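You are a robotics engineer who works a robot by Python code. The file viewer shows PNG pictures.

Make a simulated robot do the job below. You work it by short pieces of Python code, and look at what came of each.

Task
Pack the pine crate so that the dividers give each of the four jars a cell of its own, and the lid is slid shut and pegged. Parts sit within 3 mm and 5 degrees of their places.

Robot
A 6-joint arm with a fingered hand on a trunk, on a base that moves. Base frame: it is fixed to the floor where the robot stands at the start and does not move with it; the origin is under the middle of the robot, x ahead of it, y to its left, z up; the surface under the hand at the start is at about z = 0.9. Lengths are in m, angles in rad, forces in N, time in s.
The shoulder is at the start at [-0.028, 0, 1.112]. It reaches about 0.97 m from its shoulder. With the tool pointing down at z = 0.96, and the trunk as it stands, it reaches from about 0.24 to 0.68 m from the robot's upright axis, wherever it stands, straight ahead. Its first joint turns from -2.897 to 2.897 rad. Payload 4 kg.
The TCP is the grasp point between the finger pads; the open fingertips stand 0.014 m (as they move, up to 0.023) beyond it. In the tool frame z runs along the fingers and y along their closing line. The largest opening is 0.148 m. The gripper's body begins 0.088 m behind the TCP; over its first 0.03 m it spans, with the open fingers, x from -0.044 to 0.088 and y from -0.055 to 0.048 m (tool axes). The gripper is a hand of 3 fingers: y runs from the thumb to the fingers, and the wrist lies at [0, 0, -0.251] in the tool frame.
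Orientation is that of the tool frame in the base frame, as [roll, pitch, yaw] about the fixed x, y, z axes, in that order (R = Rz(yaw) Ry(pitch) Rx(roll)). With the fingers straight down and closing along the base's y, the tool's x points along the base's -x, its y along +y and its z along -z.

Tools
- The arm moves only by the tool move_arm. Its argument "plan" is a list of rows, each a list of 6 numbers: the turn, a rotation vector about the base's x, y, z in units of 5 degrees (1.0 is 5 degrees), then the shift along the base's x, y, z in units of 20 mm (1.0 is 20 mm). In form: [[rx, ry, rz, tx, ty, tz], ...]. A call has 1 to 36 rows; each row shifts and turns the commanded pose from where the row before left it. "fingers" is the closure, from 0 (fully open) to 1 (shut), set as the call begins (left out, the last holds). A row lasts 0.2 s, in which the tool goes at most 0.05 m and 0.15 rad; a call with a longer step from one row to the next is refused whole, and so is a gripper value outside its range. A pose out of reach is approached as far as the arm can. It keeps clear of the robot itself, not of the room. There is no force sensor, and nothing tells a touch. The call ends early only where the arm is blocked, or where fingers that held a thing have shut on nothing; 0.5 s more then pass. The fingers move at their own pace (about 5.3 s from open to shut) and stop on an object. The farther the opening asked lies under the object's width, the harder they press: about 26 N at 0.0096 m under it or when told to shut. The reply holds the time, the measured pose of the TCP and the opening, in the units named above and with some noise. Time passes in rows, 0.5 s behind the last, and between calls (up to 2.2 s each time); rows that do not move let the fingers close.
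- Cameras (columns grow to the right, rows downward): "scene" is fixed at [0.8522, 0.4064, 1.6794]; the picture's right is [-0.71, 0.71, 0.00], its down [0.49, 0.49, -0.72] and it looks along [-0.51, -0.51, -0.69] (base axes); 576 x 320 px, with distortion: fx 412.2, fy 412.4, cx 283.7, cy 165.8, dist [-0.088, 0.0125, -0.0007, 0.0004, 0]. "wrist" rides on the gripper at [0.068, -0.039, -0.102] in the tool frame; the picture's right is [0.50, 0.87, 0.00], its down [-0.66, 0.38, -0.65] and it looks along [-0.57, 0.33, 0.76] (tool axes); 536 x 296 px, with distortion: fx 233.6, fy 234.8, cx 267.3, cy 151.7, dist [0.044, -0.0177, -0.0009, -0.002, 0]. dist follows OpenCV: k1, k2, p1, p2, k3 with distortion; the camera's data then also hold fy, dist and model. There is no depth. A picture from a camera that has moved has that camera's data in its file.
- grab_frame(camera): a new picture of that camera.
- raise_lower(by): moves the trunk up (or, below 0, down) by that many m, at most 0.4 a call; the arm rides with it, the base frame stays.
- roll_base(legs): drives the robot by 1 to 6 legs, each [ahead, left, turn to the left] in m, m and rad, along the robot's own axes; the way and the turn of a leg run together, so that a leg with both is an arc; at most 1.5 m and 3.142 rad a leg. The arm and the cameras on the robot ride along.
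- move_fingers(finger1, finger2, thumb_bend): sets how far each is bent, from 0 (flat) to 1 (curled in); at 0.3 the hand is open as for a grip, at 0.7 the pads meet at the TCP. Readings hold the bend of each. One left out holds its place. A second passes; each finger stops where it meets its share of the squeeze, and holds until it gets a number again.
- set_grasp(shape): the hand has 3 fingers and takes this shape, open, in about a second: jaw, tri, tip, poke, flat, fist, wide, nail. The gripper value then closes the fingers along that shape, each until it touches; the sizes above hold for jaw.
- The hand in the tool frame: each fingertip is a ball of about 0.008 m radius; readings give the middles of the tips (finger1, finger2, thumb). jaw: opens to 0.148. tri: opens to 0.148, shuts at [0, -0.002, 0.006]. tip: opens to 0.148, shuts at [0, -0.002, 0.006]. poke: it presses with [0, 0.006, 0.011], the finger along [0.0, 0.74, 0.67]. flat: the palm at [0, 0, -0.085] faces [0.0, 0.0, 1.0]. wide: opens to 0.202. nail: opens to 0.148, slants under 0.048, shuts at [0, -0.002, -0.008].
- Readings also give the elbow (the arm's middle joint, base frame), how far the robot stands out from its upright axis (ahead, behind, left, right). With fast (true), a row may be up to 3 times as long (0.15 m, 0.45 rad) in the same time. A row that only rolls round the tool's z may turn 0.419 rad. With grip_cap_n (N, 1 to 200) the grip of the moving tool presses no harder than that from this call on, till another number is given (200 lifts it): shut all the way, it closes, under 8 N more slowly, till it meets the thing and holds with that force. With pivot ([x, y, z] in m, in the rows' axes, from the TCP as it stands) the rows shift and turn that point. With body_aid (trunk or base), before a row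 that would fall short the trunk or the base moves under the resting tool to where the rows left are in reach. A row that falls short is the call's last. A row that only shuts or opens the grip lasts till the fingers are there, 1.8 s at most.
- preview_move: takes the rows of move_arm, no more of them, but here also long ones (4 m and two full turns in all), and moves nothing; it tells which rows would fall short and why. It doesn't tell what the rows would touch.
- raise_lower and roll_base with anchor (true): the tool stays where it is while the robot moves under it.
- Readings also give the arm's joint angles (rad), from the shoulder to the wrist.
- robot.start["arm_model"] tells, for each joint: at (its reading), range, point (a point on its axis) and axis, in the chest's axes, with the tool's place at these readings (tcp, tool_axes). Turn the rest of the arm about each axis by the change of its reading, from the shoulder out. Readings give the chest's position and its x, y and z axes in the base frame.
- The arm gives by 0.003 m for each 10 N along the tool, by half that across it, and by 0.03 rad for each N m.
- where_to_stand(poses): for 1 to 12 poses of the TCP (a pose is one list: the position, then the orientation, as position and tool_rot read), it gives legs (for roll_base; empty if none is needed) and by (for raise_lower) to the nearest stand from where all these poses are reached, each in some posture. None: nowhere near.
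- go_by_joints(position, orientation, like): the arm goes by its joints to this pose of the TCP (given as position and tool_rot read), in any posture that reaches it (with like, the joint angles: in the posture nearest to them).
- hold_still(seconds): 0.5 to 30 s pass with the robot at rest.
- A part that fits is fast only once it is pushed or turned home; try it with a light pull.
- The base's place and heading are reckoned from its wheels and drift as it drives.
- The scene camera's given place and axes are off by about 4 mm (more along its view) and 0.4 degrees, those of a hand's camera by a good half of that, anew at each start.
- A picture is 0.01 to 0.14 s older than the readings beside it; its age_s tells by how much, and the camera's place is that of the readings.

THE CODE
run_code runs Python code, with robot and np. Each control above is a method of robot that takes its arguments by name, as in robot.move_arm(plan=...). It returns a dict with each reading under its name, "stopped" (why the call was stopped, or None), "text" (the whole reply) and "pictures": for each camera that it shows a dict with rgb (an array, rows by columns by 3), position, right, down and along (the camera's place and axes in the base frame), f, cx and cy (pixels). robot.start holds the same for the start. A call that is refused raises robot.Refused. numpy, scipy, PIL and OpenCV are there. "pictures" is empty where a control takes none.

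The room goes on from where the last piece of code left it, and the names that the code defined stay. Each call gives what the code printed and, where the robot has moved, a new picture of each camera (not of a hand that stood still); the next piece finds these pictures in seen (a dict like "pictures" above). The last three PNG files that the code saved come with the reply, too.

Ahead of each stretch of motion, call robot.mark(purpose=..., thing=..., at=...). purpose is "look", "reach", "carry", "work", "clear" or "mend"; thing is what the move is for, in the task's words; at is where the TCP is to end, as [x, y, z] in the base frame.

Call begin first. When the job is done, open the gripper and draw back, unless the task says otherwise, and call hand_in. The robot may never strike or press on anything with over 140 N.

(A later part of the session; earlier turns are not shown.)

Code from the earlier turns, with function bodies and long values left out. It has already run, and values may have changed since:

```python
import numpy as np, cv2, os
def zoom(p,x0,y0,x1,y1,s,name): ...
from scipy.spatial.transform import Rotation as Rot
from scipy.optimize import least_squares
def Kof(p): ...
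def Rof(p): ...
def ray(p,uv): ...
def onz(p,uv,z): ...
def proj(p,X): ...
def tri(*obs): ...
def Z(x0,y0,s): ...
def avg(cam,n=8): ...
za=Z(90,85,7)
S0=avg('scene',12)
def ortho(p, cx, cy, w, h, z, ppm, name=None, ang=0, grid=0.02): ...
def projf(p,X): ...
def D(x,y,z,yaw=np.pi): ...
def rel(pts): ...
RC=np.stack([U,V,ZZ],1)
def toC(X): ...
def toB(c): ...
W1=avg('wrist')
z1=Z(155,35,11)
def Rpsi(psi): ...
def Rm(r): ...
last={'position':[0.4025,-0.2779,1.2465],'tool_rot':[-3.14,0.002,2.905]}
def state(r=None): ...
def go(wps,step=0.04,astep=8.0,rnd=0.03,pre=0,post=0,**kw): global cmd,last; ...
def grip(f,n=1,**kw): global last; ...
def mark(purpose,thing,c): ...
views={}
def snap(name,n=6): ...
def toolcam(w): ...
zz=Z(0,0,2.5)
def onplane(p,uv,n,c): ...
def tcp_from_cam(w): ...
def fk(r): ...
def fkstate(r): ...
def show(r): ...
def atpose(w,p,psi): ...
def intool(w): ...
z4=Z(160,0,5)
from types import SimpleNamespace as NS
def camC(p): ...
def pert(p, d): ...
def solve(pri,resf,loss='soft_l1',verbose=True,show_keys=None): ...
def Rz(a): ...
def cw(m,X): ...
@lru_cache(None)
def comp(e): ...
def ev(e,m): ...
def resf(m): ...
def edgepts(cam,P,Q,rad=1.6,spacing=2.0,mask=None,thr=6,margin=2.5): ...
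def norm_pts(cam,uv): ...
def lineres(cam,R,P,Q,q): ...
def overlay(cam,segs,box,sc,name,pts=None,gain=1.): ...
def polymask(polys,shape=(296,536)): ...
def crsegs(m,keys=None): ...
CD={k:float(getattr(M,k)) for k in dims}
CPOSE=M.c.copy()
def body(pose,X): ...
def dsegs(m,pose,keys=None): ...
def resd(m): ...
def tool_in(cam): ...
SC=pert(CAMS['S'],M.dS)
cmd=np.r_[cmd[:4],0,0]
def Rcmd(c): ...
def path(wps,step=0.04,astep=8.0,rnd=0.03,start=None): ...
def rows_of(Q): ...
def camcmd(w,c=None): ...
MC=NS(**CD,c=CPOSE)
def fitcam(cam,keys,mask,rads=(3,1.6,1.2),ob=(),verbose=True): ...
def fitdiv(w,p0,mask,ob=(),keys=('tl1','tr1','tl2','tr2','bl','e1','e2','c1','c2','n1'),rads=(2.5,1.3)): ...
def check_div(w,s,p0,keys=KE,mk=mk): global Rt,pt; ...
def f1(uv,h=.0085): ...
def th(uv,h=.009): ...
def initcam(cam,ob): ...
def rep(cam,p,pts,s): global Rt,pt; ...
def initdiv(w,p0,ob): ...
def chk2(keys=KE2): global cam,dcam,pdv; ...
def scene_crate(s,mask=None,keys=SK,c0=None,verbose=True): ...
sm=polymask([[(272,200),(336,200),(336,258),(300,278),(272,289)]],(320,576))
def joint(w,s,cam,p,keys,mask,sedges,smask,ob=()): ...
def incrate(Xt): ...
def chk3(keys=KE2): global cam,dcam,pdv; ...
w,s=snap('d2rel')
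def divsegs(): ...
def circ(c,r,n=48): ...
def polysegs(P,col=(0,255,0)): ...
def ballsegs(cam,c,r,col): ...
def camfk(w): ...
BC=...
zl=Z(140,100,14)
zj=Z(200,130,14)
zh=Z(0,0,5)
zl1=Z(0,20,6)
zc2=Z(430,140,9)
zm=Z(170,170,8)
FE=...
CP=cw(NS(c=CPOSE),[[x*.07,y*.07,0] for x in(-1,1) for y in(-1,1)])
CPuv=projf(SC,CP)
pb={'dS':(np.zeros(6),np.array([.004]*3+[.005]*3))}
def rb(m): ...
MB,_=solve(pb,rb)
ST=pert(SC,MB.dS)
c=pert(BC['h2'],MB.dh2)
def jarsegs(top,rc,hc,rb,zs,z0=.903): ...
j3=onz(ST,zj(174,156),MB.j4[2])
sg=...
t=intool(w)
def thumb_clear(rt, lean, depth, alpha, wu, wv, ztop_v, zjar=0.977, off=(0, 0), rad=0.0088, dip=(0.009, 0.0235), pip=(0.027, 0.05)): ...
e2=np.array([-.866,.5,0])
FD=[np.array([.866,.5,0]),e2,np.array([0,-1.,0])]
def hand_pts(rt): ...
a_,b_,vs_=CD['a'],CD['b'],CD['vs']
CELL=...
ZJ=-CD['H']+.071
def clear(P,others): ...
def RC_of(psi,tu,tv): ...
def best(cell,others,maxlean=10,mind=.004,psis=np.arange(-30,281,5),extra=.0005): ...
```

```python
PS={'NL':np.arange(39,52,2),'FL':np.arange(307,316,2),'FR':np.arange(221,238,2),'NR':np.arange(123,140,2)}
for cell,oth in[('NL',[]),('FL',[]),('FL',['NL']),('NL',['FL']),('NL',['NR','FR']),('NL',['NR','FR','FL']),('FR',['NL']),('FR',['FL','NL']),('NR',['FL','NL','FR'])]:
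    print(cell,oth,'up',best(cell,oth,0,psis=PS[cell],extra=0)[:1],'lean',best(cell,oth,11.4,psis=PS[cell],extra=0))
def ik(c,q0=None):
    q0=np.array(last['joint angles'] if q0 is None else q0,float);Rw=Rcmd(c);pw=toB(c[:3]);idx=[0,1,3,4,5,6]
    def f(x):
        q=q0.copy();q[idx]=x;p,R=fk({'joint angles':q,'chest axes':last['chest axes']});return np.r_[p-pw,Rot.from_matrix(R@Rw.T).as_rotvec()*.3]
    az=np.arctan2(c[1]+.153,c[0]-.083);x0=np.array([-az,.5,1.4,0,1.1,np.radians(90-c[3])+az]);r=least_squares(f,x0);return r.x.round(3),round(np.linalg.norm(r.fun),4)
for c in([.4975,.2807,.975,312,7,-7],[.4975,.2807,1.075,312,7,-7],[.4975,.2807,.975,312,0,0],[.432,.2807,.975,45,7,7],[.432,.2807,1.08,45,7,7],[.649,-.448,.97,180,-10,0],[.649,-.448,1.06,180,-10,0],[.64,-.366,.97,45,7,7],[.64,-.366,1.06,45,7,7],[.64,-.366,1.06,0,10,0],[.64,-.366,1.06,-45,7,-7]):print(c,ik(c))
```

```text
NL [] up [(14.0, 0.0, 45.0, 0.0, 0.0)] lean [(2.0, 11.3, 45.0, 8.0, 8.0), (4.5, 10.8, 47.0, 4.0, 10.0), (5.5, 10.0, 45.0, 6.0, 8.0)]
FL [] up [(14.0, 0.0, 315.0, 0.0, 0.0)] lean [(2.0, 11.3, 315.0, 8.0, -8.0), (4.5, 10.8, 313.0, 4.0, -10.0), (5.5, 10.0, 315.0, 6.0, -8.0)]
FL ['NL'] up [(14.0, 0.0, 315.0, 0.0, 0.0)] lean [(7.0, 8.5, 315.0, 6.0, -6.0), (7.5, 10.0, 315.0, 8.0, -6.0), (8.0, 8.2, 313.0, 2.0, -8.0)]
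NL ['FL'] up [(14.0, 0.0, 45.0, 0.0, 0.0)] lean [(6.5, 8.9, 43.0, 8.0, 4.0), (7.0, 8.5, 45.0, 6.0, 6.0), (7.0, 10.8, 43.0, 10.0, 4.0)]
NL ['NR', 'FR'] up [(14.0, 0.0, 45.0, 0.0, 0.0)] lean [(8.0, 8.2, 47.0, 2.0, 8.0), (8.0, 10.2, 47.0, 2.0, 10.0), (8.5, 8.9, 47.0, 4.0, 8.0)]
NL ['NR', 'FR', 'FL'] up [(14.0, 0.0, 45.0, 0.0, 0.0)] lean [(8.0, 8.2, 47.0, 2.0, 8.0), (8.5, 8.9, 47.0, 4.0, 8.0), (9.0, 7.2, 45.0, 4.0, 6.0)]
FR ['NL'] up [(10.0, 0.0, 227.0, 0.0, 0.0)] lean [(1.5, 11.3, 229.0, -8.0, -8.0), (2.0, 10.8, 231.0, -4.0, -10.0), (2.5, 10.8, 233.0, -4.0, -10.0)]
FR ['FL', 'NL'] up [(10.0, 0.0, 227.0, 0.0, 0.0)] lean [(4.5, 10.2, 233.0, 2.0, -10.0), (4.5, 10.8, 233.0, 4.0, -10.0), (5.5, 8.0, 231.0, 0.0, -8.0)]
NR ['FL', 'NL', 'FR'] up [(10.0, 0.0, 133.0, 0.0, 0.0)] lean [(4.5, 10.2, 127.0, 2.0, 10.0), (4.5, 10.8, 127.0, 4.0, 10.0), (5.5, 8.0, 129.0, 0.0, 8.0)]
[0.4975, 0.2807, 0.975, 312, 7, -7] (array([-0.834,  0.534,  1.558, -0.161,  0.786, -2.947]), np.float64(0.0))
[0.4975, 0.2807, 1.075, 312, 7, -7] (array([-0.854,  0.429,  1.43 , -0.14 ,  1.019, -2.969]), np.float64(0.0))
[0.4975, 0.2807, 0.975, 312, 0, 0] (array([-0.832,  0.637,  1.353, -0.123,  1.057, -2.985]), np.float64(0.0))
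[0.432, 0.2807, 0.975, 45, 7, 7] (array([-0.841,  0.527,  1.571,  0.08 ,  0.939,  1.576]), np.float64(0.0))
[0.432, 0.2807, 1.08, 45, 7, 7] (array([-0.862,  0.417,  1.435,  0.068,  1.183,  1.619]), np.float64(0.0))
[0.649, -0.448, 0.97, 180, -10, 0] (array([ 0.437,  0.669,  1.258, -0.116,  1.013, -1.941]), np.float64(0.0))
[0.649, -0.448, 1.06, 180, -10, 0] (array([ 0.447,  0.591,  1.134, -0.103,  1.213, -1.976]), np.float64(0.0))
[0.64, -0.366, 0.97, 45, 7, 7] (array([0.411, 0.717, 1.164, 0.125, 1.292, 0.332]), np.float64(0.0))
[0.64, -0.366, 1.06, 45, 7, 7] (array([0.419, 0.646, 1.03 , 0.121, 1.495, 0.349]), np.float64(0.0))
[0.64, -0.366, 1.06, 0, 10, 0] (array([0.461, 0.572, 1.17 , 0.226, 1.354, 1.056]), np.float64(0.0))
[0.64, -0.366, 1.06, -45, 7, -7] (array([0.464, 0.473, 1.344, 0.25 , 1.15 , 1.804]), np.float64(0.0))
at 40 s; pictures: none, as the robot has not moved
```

```python
def Rcmd(c):
    tl=Rz(np.radians(c[3]))@np.radians([c[4],c[5],0]);return Rot.from_rotvec(toB(tl)).as_matrix()@Rpsi(c[3])
def jarpose(top,psi,lean,rc,depth=.005,l2=0):
    R=RC.T@Rcmd([0,0,0,psi,lean,l2]);hi=max((R@(e*(rc+.0075)))[2] for e in FD)
    return np.r_[np.array(top)-[0,0,depth+hi]-R[:,2]*.0057,psi,lean,l2]
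def up(c,z): c=np.array(c,float).copy();c[2]=z;return c
g=jarpose([.640,-.366,.9745],25,10.5,.0208);print(g)
go([[cmd[0],cmd[1],1.02,0,0,0]],step=0.04)
mark('reach','marmalade jar',g)
go([[.50,.12,1.035,5,2,0],up(g,1.03),g],step=0.045,rnd=[.05,.03],fingers=0.58)
w,s=snap('j2pre');c=camfk(w)
overlay(c,jarsegs([.640,-.366,.9745],.0208,.016,.029,.028),(140,20,400,240),5,'a.png')
MC.c=scene_crate(s);overlay(dict(SC,rgb=s['rgb']),divsegs(),(250,220,370,320),10,'b.png',gain=1.3)
```

```text
[ 0.6404 -0.3669  0.9699 25.     10.5     0.    ]
4 rows
t 41.4 cmd [0.4616 0.2455 1.02   0.     0.     0.    ] grip 0.0219 stopped None
  read-cmd [ 1.5 -1.8  1.1] -0.17 [-0.29  0.03]  fk-cmd [ 1.3 -1.4  0.9] -0.24 [-0.32 -0.11]
  tips [[0.0158, 0.009, 0.0052], [-0.016, 0.009, 0.0047], [0.0, -0.0184, 0.0056]] q [-0.841, 0.459, 0.0, 1.531, -0.12, 1.063, 2.473] chest [0.0171, -0.161, 1.1161] [-0.263, 0.054]
18 rows
t 45.3 cmd [ 0.6404 -0.3669  0.9699 25.     10.5     0.    ] grip 0.0625 stopped None
  read-cmd [-0.6 -0.8  1.8] -0.25 [-4.36  9.45]  fk-cmd [-0.5 -1.2  0.1] -0.11 [-4.34  9.44]
  tips [[0.033, 0.0201, 0.0058], [-0.0339, 0.0196, 0.0064], [0.0002, -0.0396, 0.006]] q [0.438, 0.702, 0.0, 1.196, 0.188, 1.258, 0.63] chest [0.0171, -0.1611, 1.1161] [-0.263, 0.054]
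crate moved mm [ 0.39 -0.18] deg 0.04
at 45 s; pictures: scene, wrist, a.png, b.png
```

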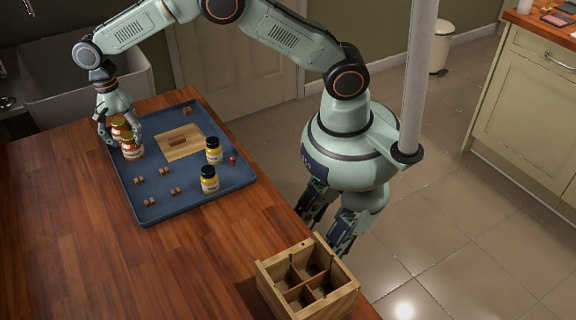

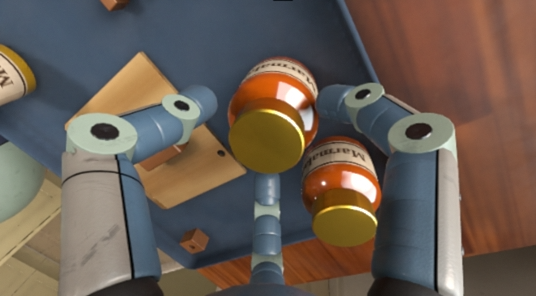

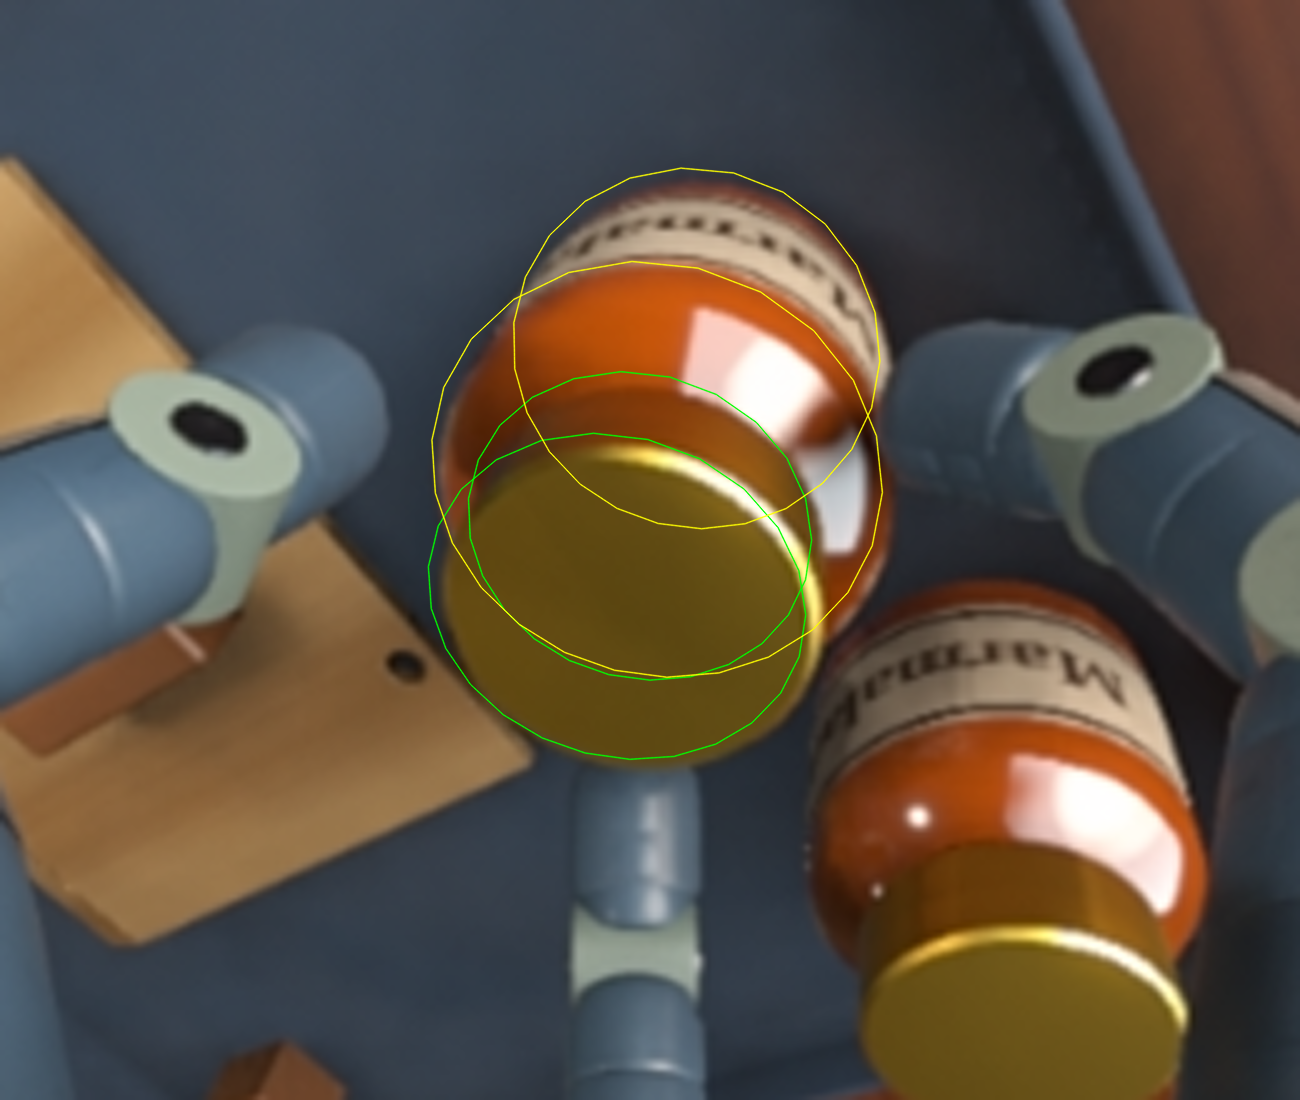

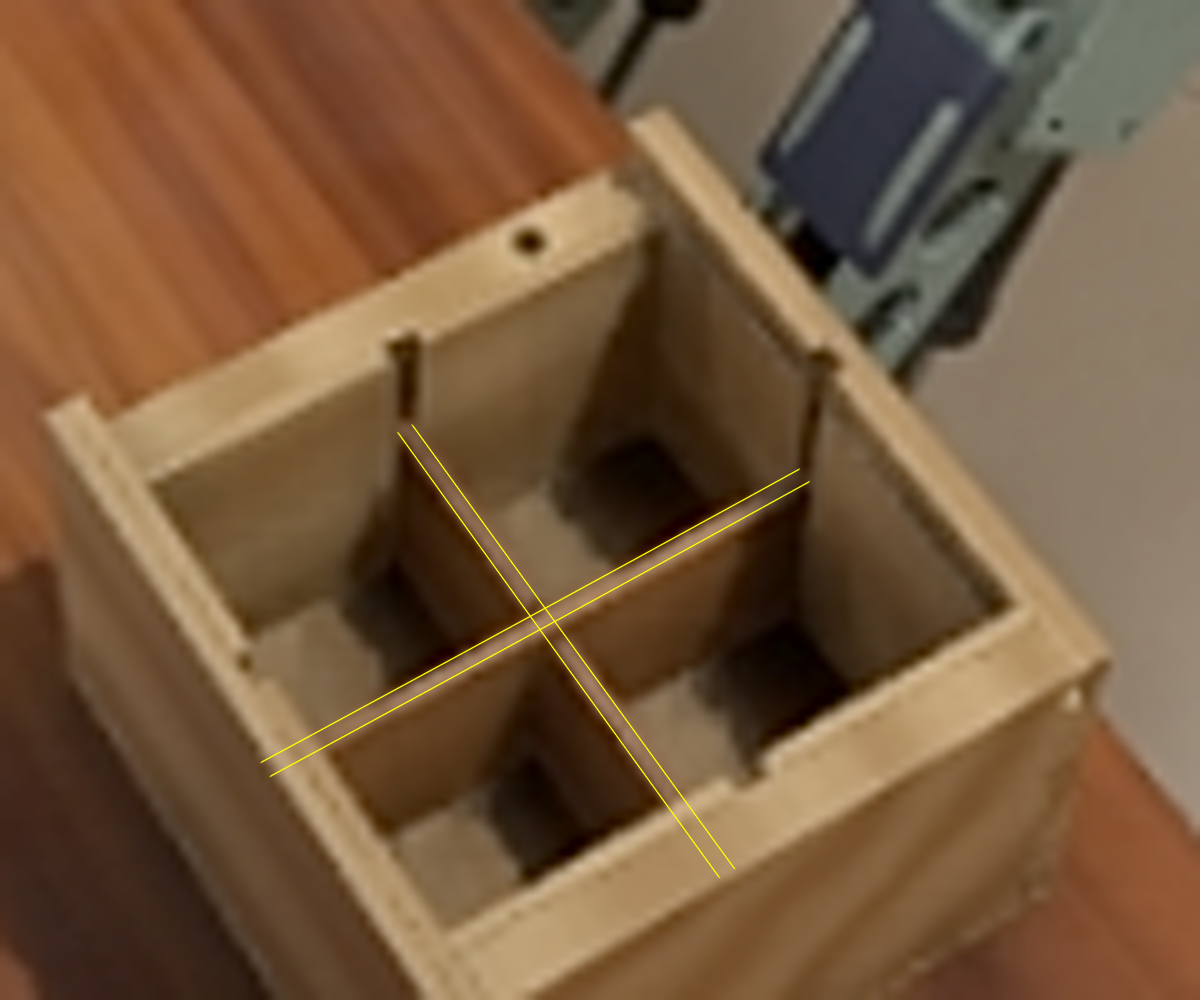

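```python
def jaxes(j):
    R=Rot.from_rotvec([j[3],j[4],0]).as_matrix();return R
def cpts(j,r,z,ang):
    R=jaxes(j);return j[:3]+np.c_[r*np.cos(ang),r*np.sin(ang),np.full(len(ang),-z)]@R.T
def arc_detect(cam,j,r,z,side,span,rad,mask=None,thr=8):
    d=jaxes(j).T@(cam['position']-j[:3]);a0=np.arctan2(d[1],d[0])+(np.pi if side=='far' else 0)
    ang=a0+np.radians(np.linspace(-span,span,int(span/3)));p=projf(cam,cpts(j,r,z,ang));tg=projf(cam,cpts(j,r,z,ang+.01))-p;tg/=np.linalg.norm(tg,axis=1)[:,None]+1e-12;nr=tg[:,::-1]*[1,-1]
    im=cam['rgb'].astype(np.float32);ss=np.arange(-rad,rad+.01,.1);A=[];Pp=[];N=[]
    for a,pi,ti,ni in zip(ang,p,tg,nr):
        if not(2<pi[0]<im.shape[1]-3 and 2<pi[1]<im.shape[0]-3):continue
        if mask is not None and mask[int(pi[1]),int(pi[0])]:continue
        def prof(o):
            q=pi+(ss+o)[:,None,None]*ni+np.array([-.8,0,.8])[None,:,None]*ti
            return cv2.remap(im,q[...,0].astype(np.float32),q[...,1].astype(np.float32),cv2.INTER_CUBIC).mean(1)
        g=(prof(1.2)+prof(-1.2)-2*prof(0)).mean(1) if side=='line' else np.linalg.norm(prof(.6)-prof(-.6),axis=1);k=g.argmax()
        if k<2 or k>len(ss)-3 or g[k]<thr:continue
        A.append(a);Pp.append(pi+ss[k]*ni);N.append(ni)
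    return np.array(A),np.array(Pp).reshape(-1,2),np.array(N).reshape(-1,2)
JC=[('rc','.0005','far',85),('rc','hc','near',60),('rb','z1','line',55),('rb','z2','line',50)]
def jsegs(j,m):
    sg=[]
    for r,z,side,span in JC: sg+=polysegs(cpts(j,float(ev(r,m)),float(ev(z,m)),np.linspace(0,2*np.pi,37)),(0,255,0) if r=='rc' else(0,255,255))
    return sg
def arcres(cam,j,r,z,A,P,N): return ((projf(cam,cpts(j,r,z,A))-P)*N).sum(1)
def manres(cam,j,r,z,uvs):
    ang=np.linspace(0,2*np.pi,361);p=projf(cam,cpts(j,r,z,ang));out=[]
    for uv in uvs:
        k=min(np.linalg.norm(p-uv,axis=1).argmin(),359);t=p[k+1]-p[k];t/=np.linalg.norm(t);d=uv-p[k];out.append(t[0]*d[1]-t[1]*d[0])
    return np.array(out)
z7=Z(140,20,5);cA=camfk(w);cB=pert(BC['h2'],MB.dh2)
MAN=[(cA,'j2','rc','.0005',[z7(*u) for u in[(442,590),(490,705),(650,769),(780,722),(826,620)]]),(cA,'j2','rc','hc',[z7(*u) for u in[(560,403),(640,385),(760,432)]]),(cA,'j2','rb','z1',[z7(*u) for u in[(550,280),(660,256),(770,287),(860,375)]]),(cA,'j2','rb','z2',[z7(*u) for u in[(620,215),(700,199),(800,232)]]),
(cA,'j1','rc','.0005',[z7(*u) for u in[(862,1020),(1188,1025),(915,1095),(1143,1095)]]),(cA,'j1','rc','hc',[z7(*u) for u in[(910,866),(1015,841),(1120,870)]]),(cA,'j1','rb','z1',[z7(*u) for u in[(850,762),(1000,706),(1140,753)]]),(cA,'j1','rb','z2',[z7(*u) for u in[(880,643),(990,611),(1100,643)]]),
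(cB,'j2','rc','.0005',[zm(*u) for u in[(302,672),(626,678),(470,756)]]),(cB,'j2','rb','z1',[zm(*u) for u in[(350,342),(490,316),(620,346)]]),(cB,'j2','rb','z2',[zm(*u) for u in[(390,195),(510,171),(630,196)]]),(cB,'j1','rc','.0005',[zm(*u) for u in[(165,905),(442,914),(310,967)]])]
pj=dict(rc=(.0208,.002),hc=(.016,.003),rb=(.029,.002),z1=(.035,.01),z2=(.06,.01),j1=(np.array([.649,-.448,.974,0,0]),np.array([.004]*3+[.001]*2)),j2=(np.array([.64,-.367,.974,0,0]),np.array([.004]*3+[.001]*2)),dB=(np.zeros(6),np.array([.001]*3+[.003]*3)))
def rj(m):
    cb=pert(cB,m.dB)
    return np.concatenate([manres(cA if c is cA else cb,getattr(m,j),float(ev(r,m)),float(ev(z,m)),np.array(u))/.3 for c,j,r,z,u in MAN]+[[(m.j1[2]-m.j2[2])/.0002]]+[(projf(ST,getattr(m,j)[:3])[0]-FE[j]['S'])/.7 for j in('j1','j2')])
JB,_=solve(pj,rj)
overlay(cA,jsegs(JB.j1,JB)+jsegs(JB.j2,JB),(200,40,400,260),5,'a.png')
```

```text
rc 0.021 +- 0.0002
hc 0.0157 +- 0.0004
rb 0.0289 +- 0.0003
z1 0.0354 +- 0.0005
z2 0.0608 +- 0.0006
j1 [ 0.6487 -0.4491  0.9736 -0.      0.0002] +- [0.0003 0.0009 0.0009 0.001  0.001 ]
j2 [ 0.6401 -0.3683  0.9741  0.0004 -0.0001] +- [0.0004 0.0003 0.0008 0.0011 0.001 ]
dB [-0.0007 -0.0006 -0.0003  0.0019  0.0022 -0.001 ] +- [0.0009 0.0009 0.0008 0.0024 0.0033 0.0024]
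rms 1.7401610351671946 n 45
at 45 s; pictures: a.png
```

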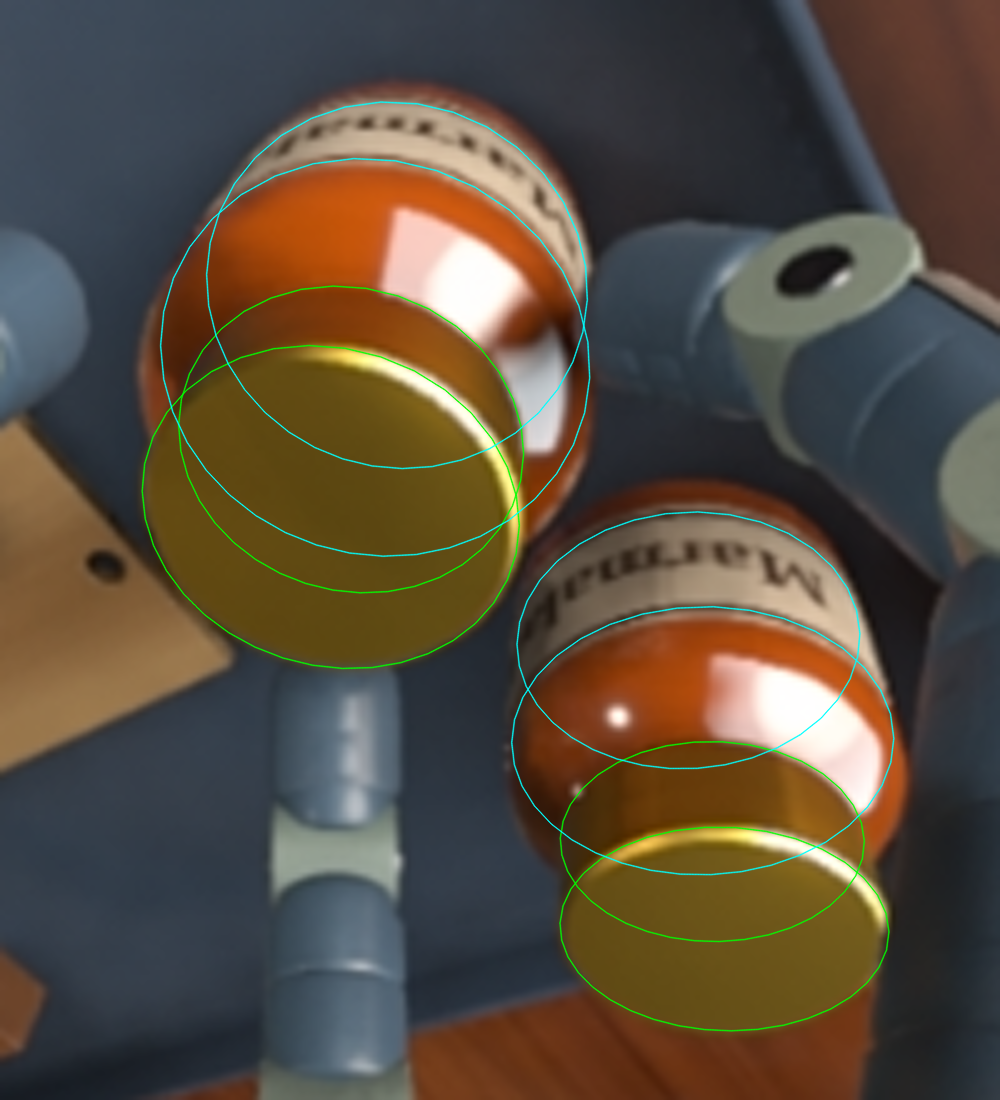

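```python
g=cmd+[.0005,-.001,0,0,0,0]
go([g],post=4,fingers=1.0,grip_cap_n=18)
w,s=snap('j2grip')
def fitjar(cam,j0,m,mask=None,rads=(4,2,1.3),tsig=.03,verbose=True):
    j=j0.copy()
    for rad in rads:
        ob=[(float(ev(r,m)),float(ev(z,m)),*arc_detect(cam,j,float(ev(r,m)),float(ev(z,m)),side,span,rad if side!='line' else min(rad,2.5),mask)) for r,z,side,span in JC];ob=[o for o in ob if len(o[2])]
        mm,_=solve({'j':(j0,np.array([.003,.003,.0015,tsig,tsig]))},lambda x:np.concatenate([arcres(cam,x.j,*o)/.5 for o in ob]),loss='cauchy',verbose=verbose and rad==rads[-1]);j=mm.j
    return j,np.concatenate([o[3] for o in ob])
c=camfk(w);j,pp=fitjar(c,JB.j2,JB);overlay(c,jsegs(j,JB),(160,30,380,220),5,'a.png',pp)
```

```text
5 rows
t 46.7 cmd [ 0.6409 -0.3679  0.9699 25.     10.5     0.    ] grip 0.0382 stopped None
  read-cmd [ 1.3 -2.6  1.7] -0.25 [-4.36  9.45]  fk-cmd [ 1.1 -1.1  0.6] -0.17 [-4.23  9.4 ]
  tips [[0.022, 0.0137, 0.0049], [-0.0245, 0.0138, 0.0062], [0.0002, -0.0259, 0.0052]] q [0.438, 0.707, 0.0, 1.185, 0.188, 1.262, 0.632] chest [0.0171, -0.161, 1.1161] [-0.263, 0.054]
j [ 0.641  -0.3696  0.9749  0.0307  0.0033] +- [0.0002 0.0001 0.0002 0.0045 0.005 ]
rms 0.810982687824268 n 68
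at 47 s; pictures: scene, wrist, a.png
```

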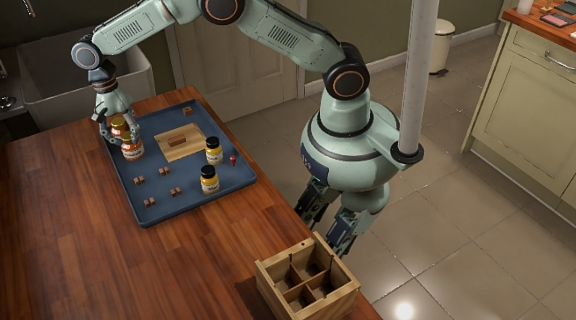

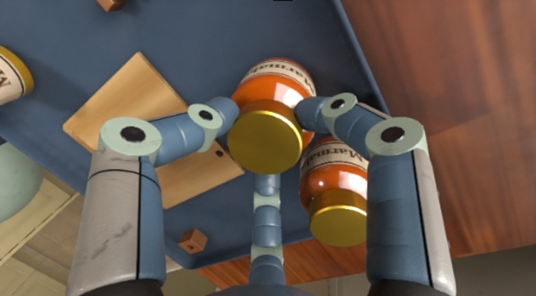

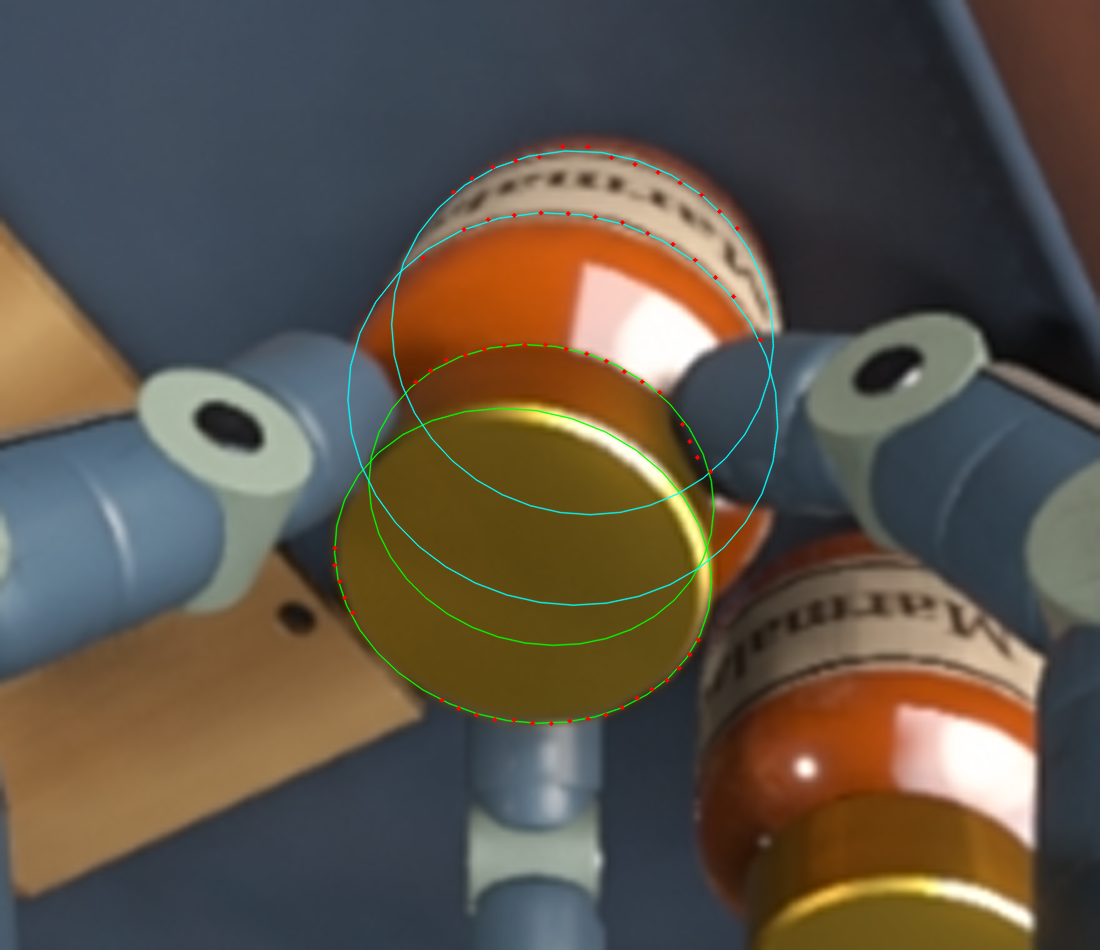

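```python
def cellw(k,off=(0,0)): c=CELL[k];return cw(MC,[c[0]-np.sign(c[0])*off[0],c[1]-np.sign(c[1])*off[1],ZJ])
def jar_in_tool(j,cam):
    pt,Rt=tool_in(cam);return Rt.T@(j[:3]-pt),Rt.T@jaxes(j)[:,2]
def jar_from_tool(jt,cam):
    pt,Rt=tool_in(cam);ax=Rt@jt[1];return np.r_[pt+Rt@jt[0],-ax[1],ax[0]]
jt=jar_in_tool(j,c)
g=jarpose(cellw('NL',(.001,.001)),45,10.5,.021);print(g)
mark('carry','marmalade jar',g)
go([up(cmd,1.02),[.63,-.32,1.082,27,10.5,0],up(g,1.08)],step=0.04,rnd=[.02,.04])
w,s=snap('j2crate');MC.c=scene_crate(s,sm)
c=camfk(w);j,pp=fitjar(c,jar_from_tool(jt,c),JB);overlay(c,jsegs(j,JB)+crsegs(MC)+divsegs(),(90,0,450,220),3.8,'a.png',pp);zoom(s,240,190,400,320,7,'b.png')
```

```text
[ 0.4342  0.279   0.9722 45.     10.5     0.    ]
22 rows
t 51.5 cmd [ 0.4342  0.279   1.08   45.     10.5     0.    ] grip 0.0372 stopped None
  read-cmd [ 0.3 -1.2 -0.2] -0.02 [-7.31  7.32]  fk-cmd [ 0.9 -0.6  0.5] -0.10 [-7.28  7.46]
  tips [[0.0218, 0.0144, 0.0046], [-0.0233, 0.0141, 0.0046], [0.0008, -0.0245, 0.0047]] q [-0.85, 0.415, 0.0, 1.436, 0.08, 1.182, 1.604] chest [0.0172, -0.1608, 1.1161] [-0.263, 0.054]
crate moved mm [ 0.25 -0.18] deg -0.07
j [0.4349 0.2772 1.0845 0.0279 0.0169] +- [0.0002 0.0002 0.0003 0.0047 0.0061]
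rms 0.8603120505274252 n 66
at 52 s; pictures: scene, wrist, a.png, b.png
```

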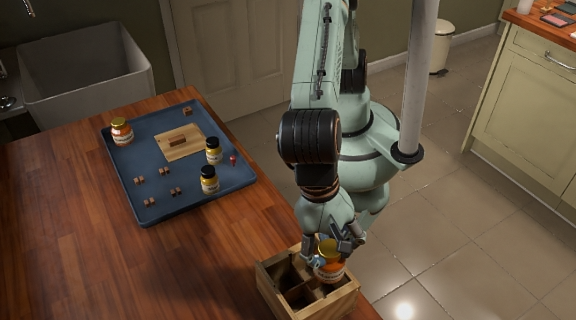

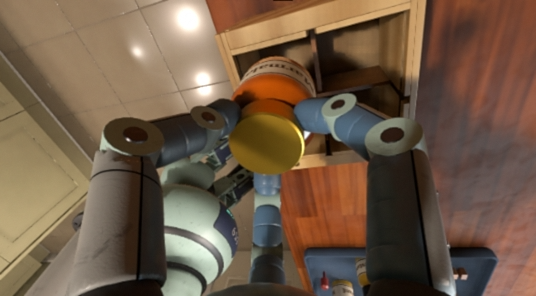

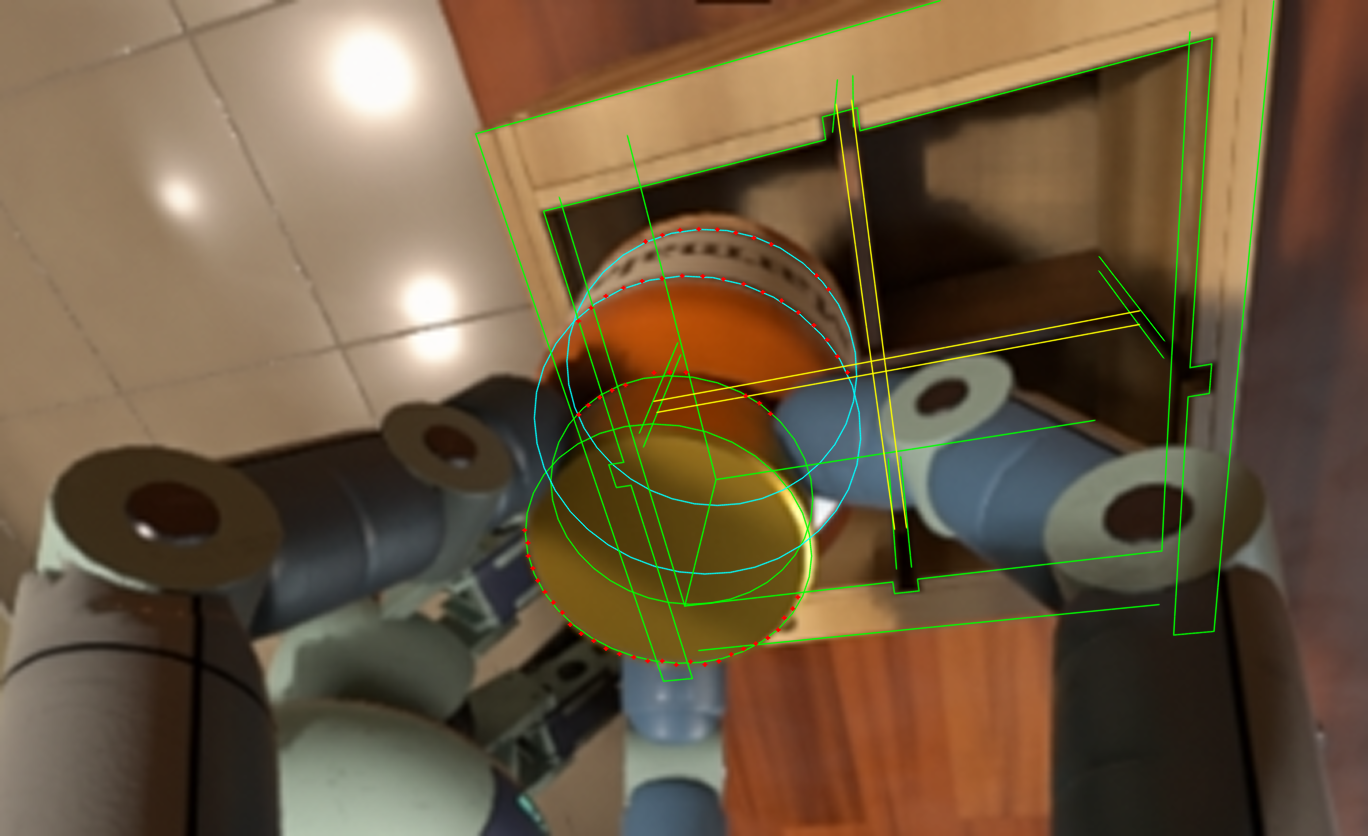

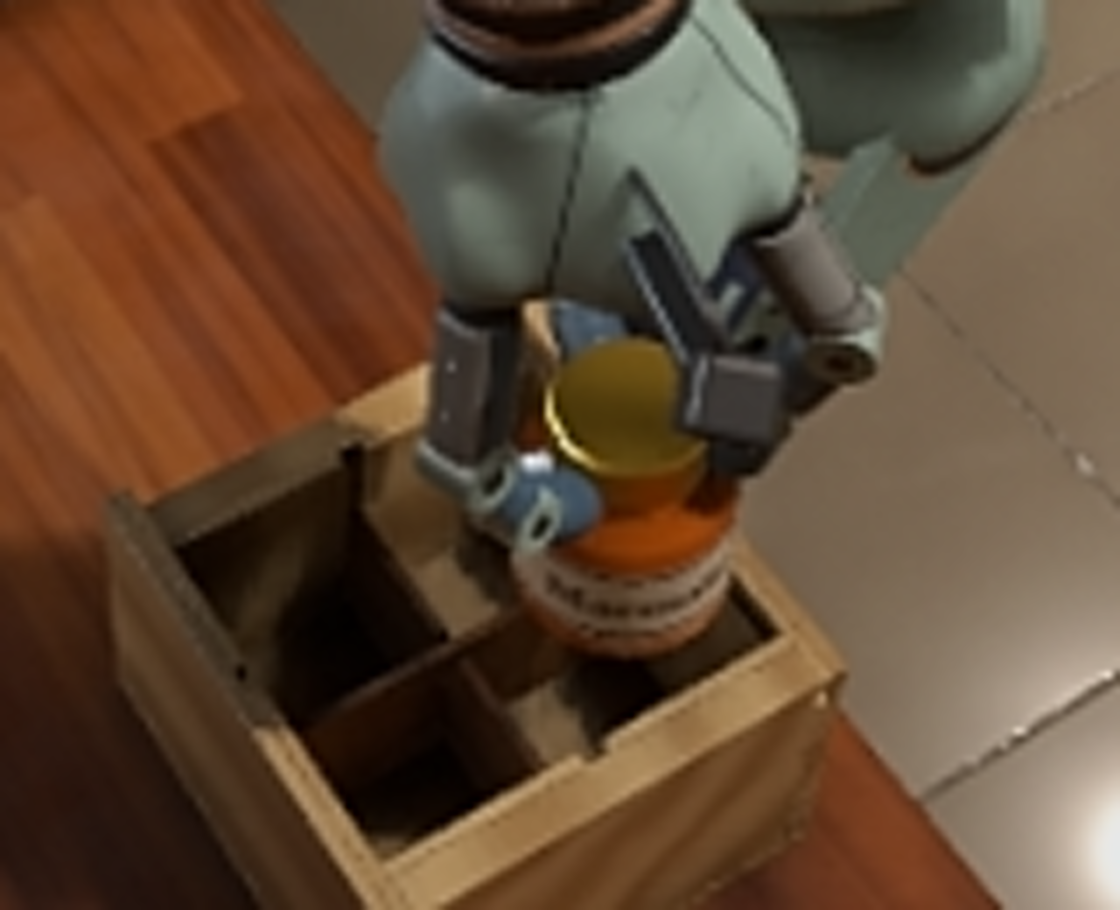

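```python
jt=jar_in_tool(j,c)
g=cmd+[-.0012,.0015,0,0,0,0]
go([up(g,1.06),up(g,.988)],step=0.014,rnd=.005)
def jcheck(name,cell,m,others=()):
    global w,s,c,j,jt
    w,s=snap(name);c=camfk(w);MC.c=scene_crate(s,None)
    j,pp=fitjar(c,jar_from_tool(jt,c),m,rads=(3,2,1.3));jt=jar_in_tool(j,c);ax=jaxes(j)[:,2];T=cellw(cell)
    print('top off',((j[:3]-T)*1e3).round(1),'bottom off',((j[:3]-ax*.071-T)[:2]*1e3).round(1))
    pt,Rt=tool_in(c);tips=np.array(last['fingertips']);P=np.array([hand_pts(np.hypot(*tips[i,:2]))[i] for i in range(3)])-[0,0,.001]
    P=(P@Rt.T+pt-MC.c[:3])@Rz(MC.c[3]);gap=j[2]-T[2]
    for h in(0,.002,.004,.006,.008,.01):print('  at',h,'mm clear f1,f2,th',(clear(P-[0,0,gap-h],others).min(1)*1e3).round(1))
    overlay(c,jsegs(j,m)+crsegs(MC,['nearO','farO','backO','nearI1','nearI2','farI1','farI2','backI1','backI2','frontO','frontI1','frontI2'])+divsegs(),(90,0,450,240),3.8,'a.png',pp,gain=1.3);zoom(s,240,200,400,320,7,'b.png')
jcheck('j2in','NL',JB)
```

```text
10 rows
t 53.8 cmd [ 0.433   0.2805  0.988  45.     10.5     0.    ] grip 0.0372 stopped None
  read-cmd [ 0.9 -0.9  1. ] -0.02 [-7.31  7.48]  fk-cmd [ 1.  -1.2  1. ] -0.11 [-7.35  7.46]
  tips [[0.0218, 0.0144, 0.0046], [-0.0233, 0.0141, 0.0046], [0.0008, -0.0245, 0.0047]] q [-0.834, 0.508, 0.0, 1.559, 0.093, 0.969, 1.566] chest [0.0172, -0.1609, 1.1161] [-0.263, 0.054]
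crate moved mm [ 0.3  -0.16] deg -0.08
j [0.4342 0.2781 0.9935 0.0301 0.0251] +- [0.0002 0.0002 0.0003 0.011  0.0079]
rms 0.7821326210554157 n 44
top off [ 1.8 -2.7 16.7] bottom off [ 0.  -0.6]
  at 0 mm clear f1,f2,th [14.3 13.9  1.4]
  at 0.002 mm clear f1,f2,th [14.3 13.9  1.9]
  at 0.004 mm clear f1,f2,th [14.3 13.9  2.6]
  at 0.006 mm clear f1,f2,th [14.3 13.9  2.9]
  at 0.008 mm clear f1,f2,th [14.3 13.9  3.3]
  at 0.01 mm clear f1,f2,th [14.3 13.9  3.7]
at 54 s; pictures: scene, wrist, a.png, b.png
```

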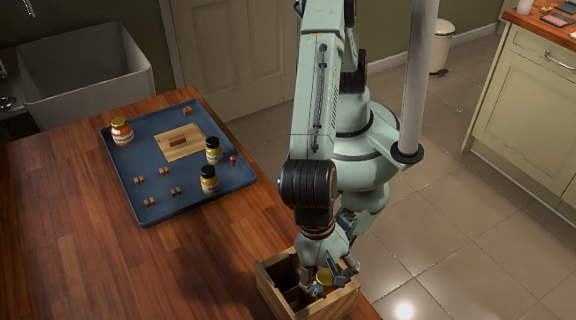

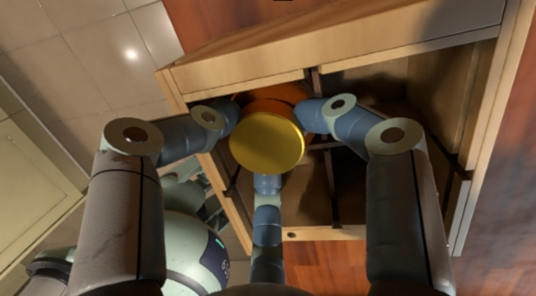

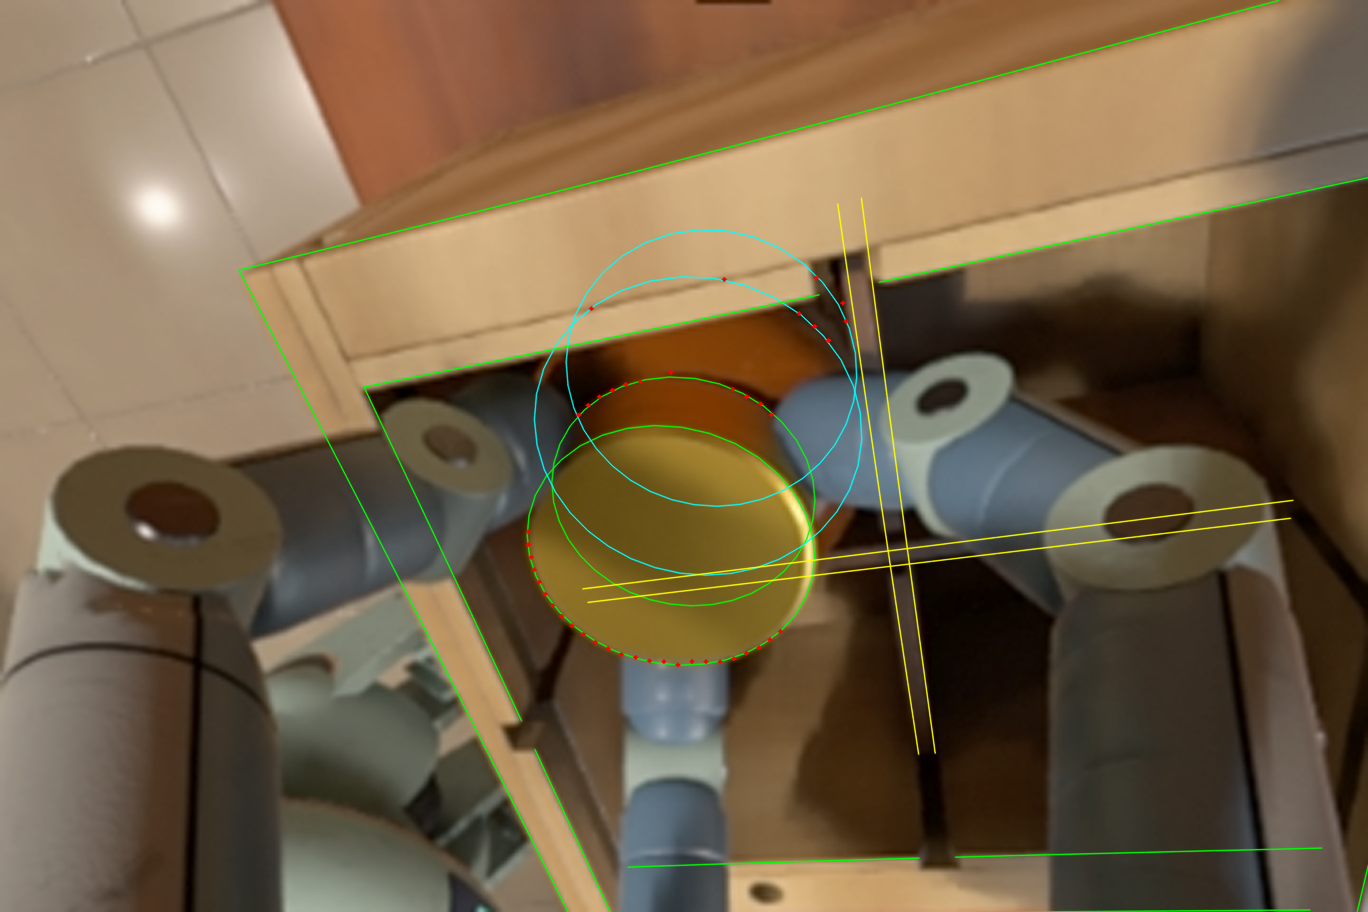

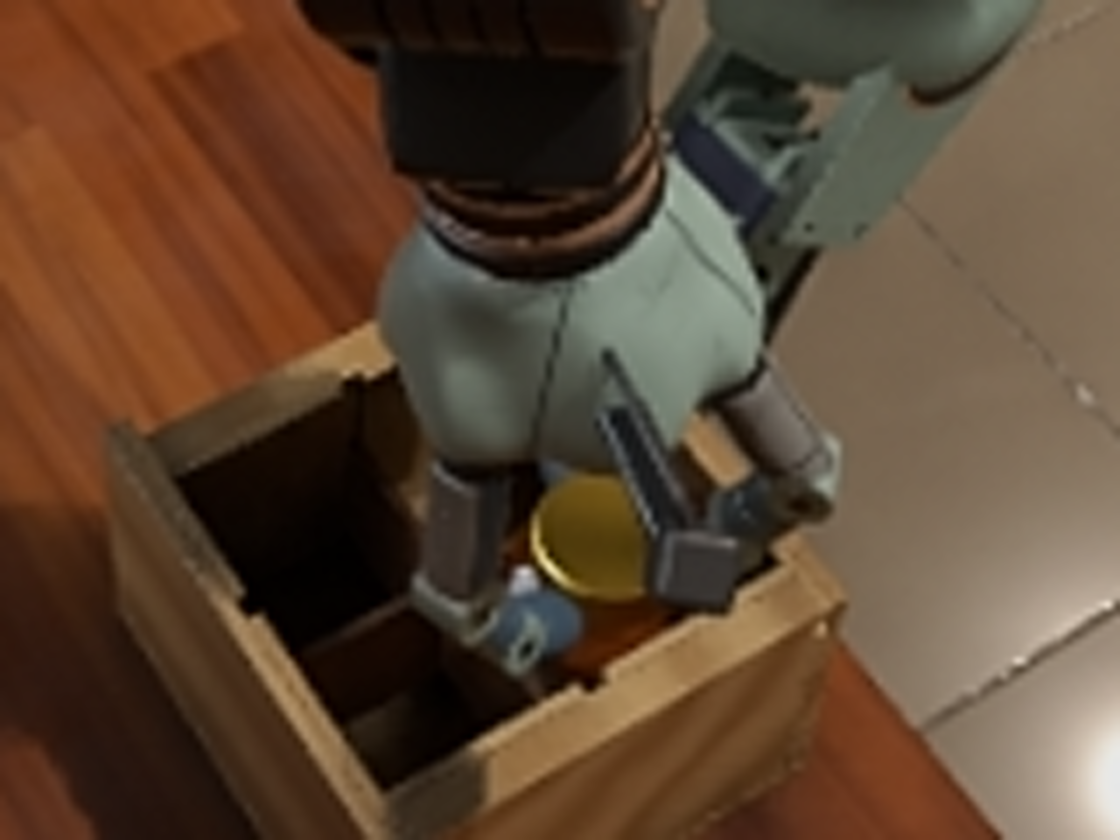

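```python
go([up(cmd,cmd[2]-.0150)],step=0.008)
mark('clear','marmalade jar',up(cmd,1.025))
go([up(cmd,1.025)],step=0.02,pre=2,fingers=0.70)
w,s=snap('j2done');c=camfk(w);MC.c=scene_crate(s,None)
j,pp=fitjar(c,np.r_[cellw('NL'),0,0],JB,tsig=.003);print((j[:3]-cellw('NL'))*1e3)
overlay(c,jsegs(j,JB)+crsegs(MC,['nearO','farO','backO','nearI1','nearI2','farI1','farI2','backI1','backI2','frontO','frontI1','frontI2'])+divsegs(),(90,0,450,240),3.8,'a.png',pp,gain=1.3);zoom(s,240,200,400,320,7,'b.png')
```

```text
5 rows
t 55.2 cmd [ 0.433   0.2805  0.973  45.     10.5     0.    ] grip 0.0372 stopped None
  read-cmd [ 0.7 -1.   1.7] 0.03 [-7.36  7.51]  fk-cmd [ 1.1 -0.4  2. ] -0.08 [-7.37  7.62]
  tips [[0.0214, 0.013, 0.0049], [-0.0233, 0.0141, 0.0046], [0.0002, -0.025, 0.0053]] q [-0.831, 0.527, 0.0, 1.571, 0.098, 0.937, 1.557] chest [0.0171, -0.1611, 1.1161] [-0.263, 0.054]
8 rows
t 57.8 cmd [ 0.433   0.2805  1.025  45.     10.5     0.    ] grip 0.0443 stopped None
  read-cmd [ 1.6 -1.1  2.5] 0.03 [-7.28  7.43]  fk-cmd [ 1.5 -1.   1.8] -0.03 [-7.24  7.55]
  tips [[0.0255, 0.0152, 0.0064], [-0.0263, 0.0161, 0.0064], [0.0003, -0.0297, 0.0056]] q [-0.841, 0.464, 0.0, 1.517, 0.087, 1.052, 1.581] chest [0.017, -0.161, 1.1161] [-0.263, 0.054]
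crate moved mm [-0.18  0.42] deg -0.42
j [0.4328 0.281  0.9773 0.0002 0.    ] +- [0.0001 0.0002 0.0005 0.0029 0.0028]
rms 0.7758285779591098 n 48
[ 0.7306 -0.566   0.4603]
at 58 s; pictures: scene, wrist, a.png, b.png
```

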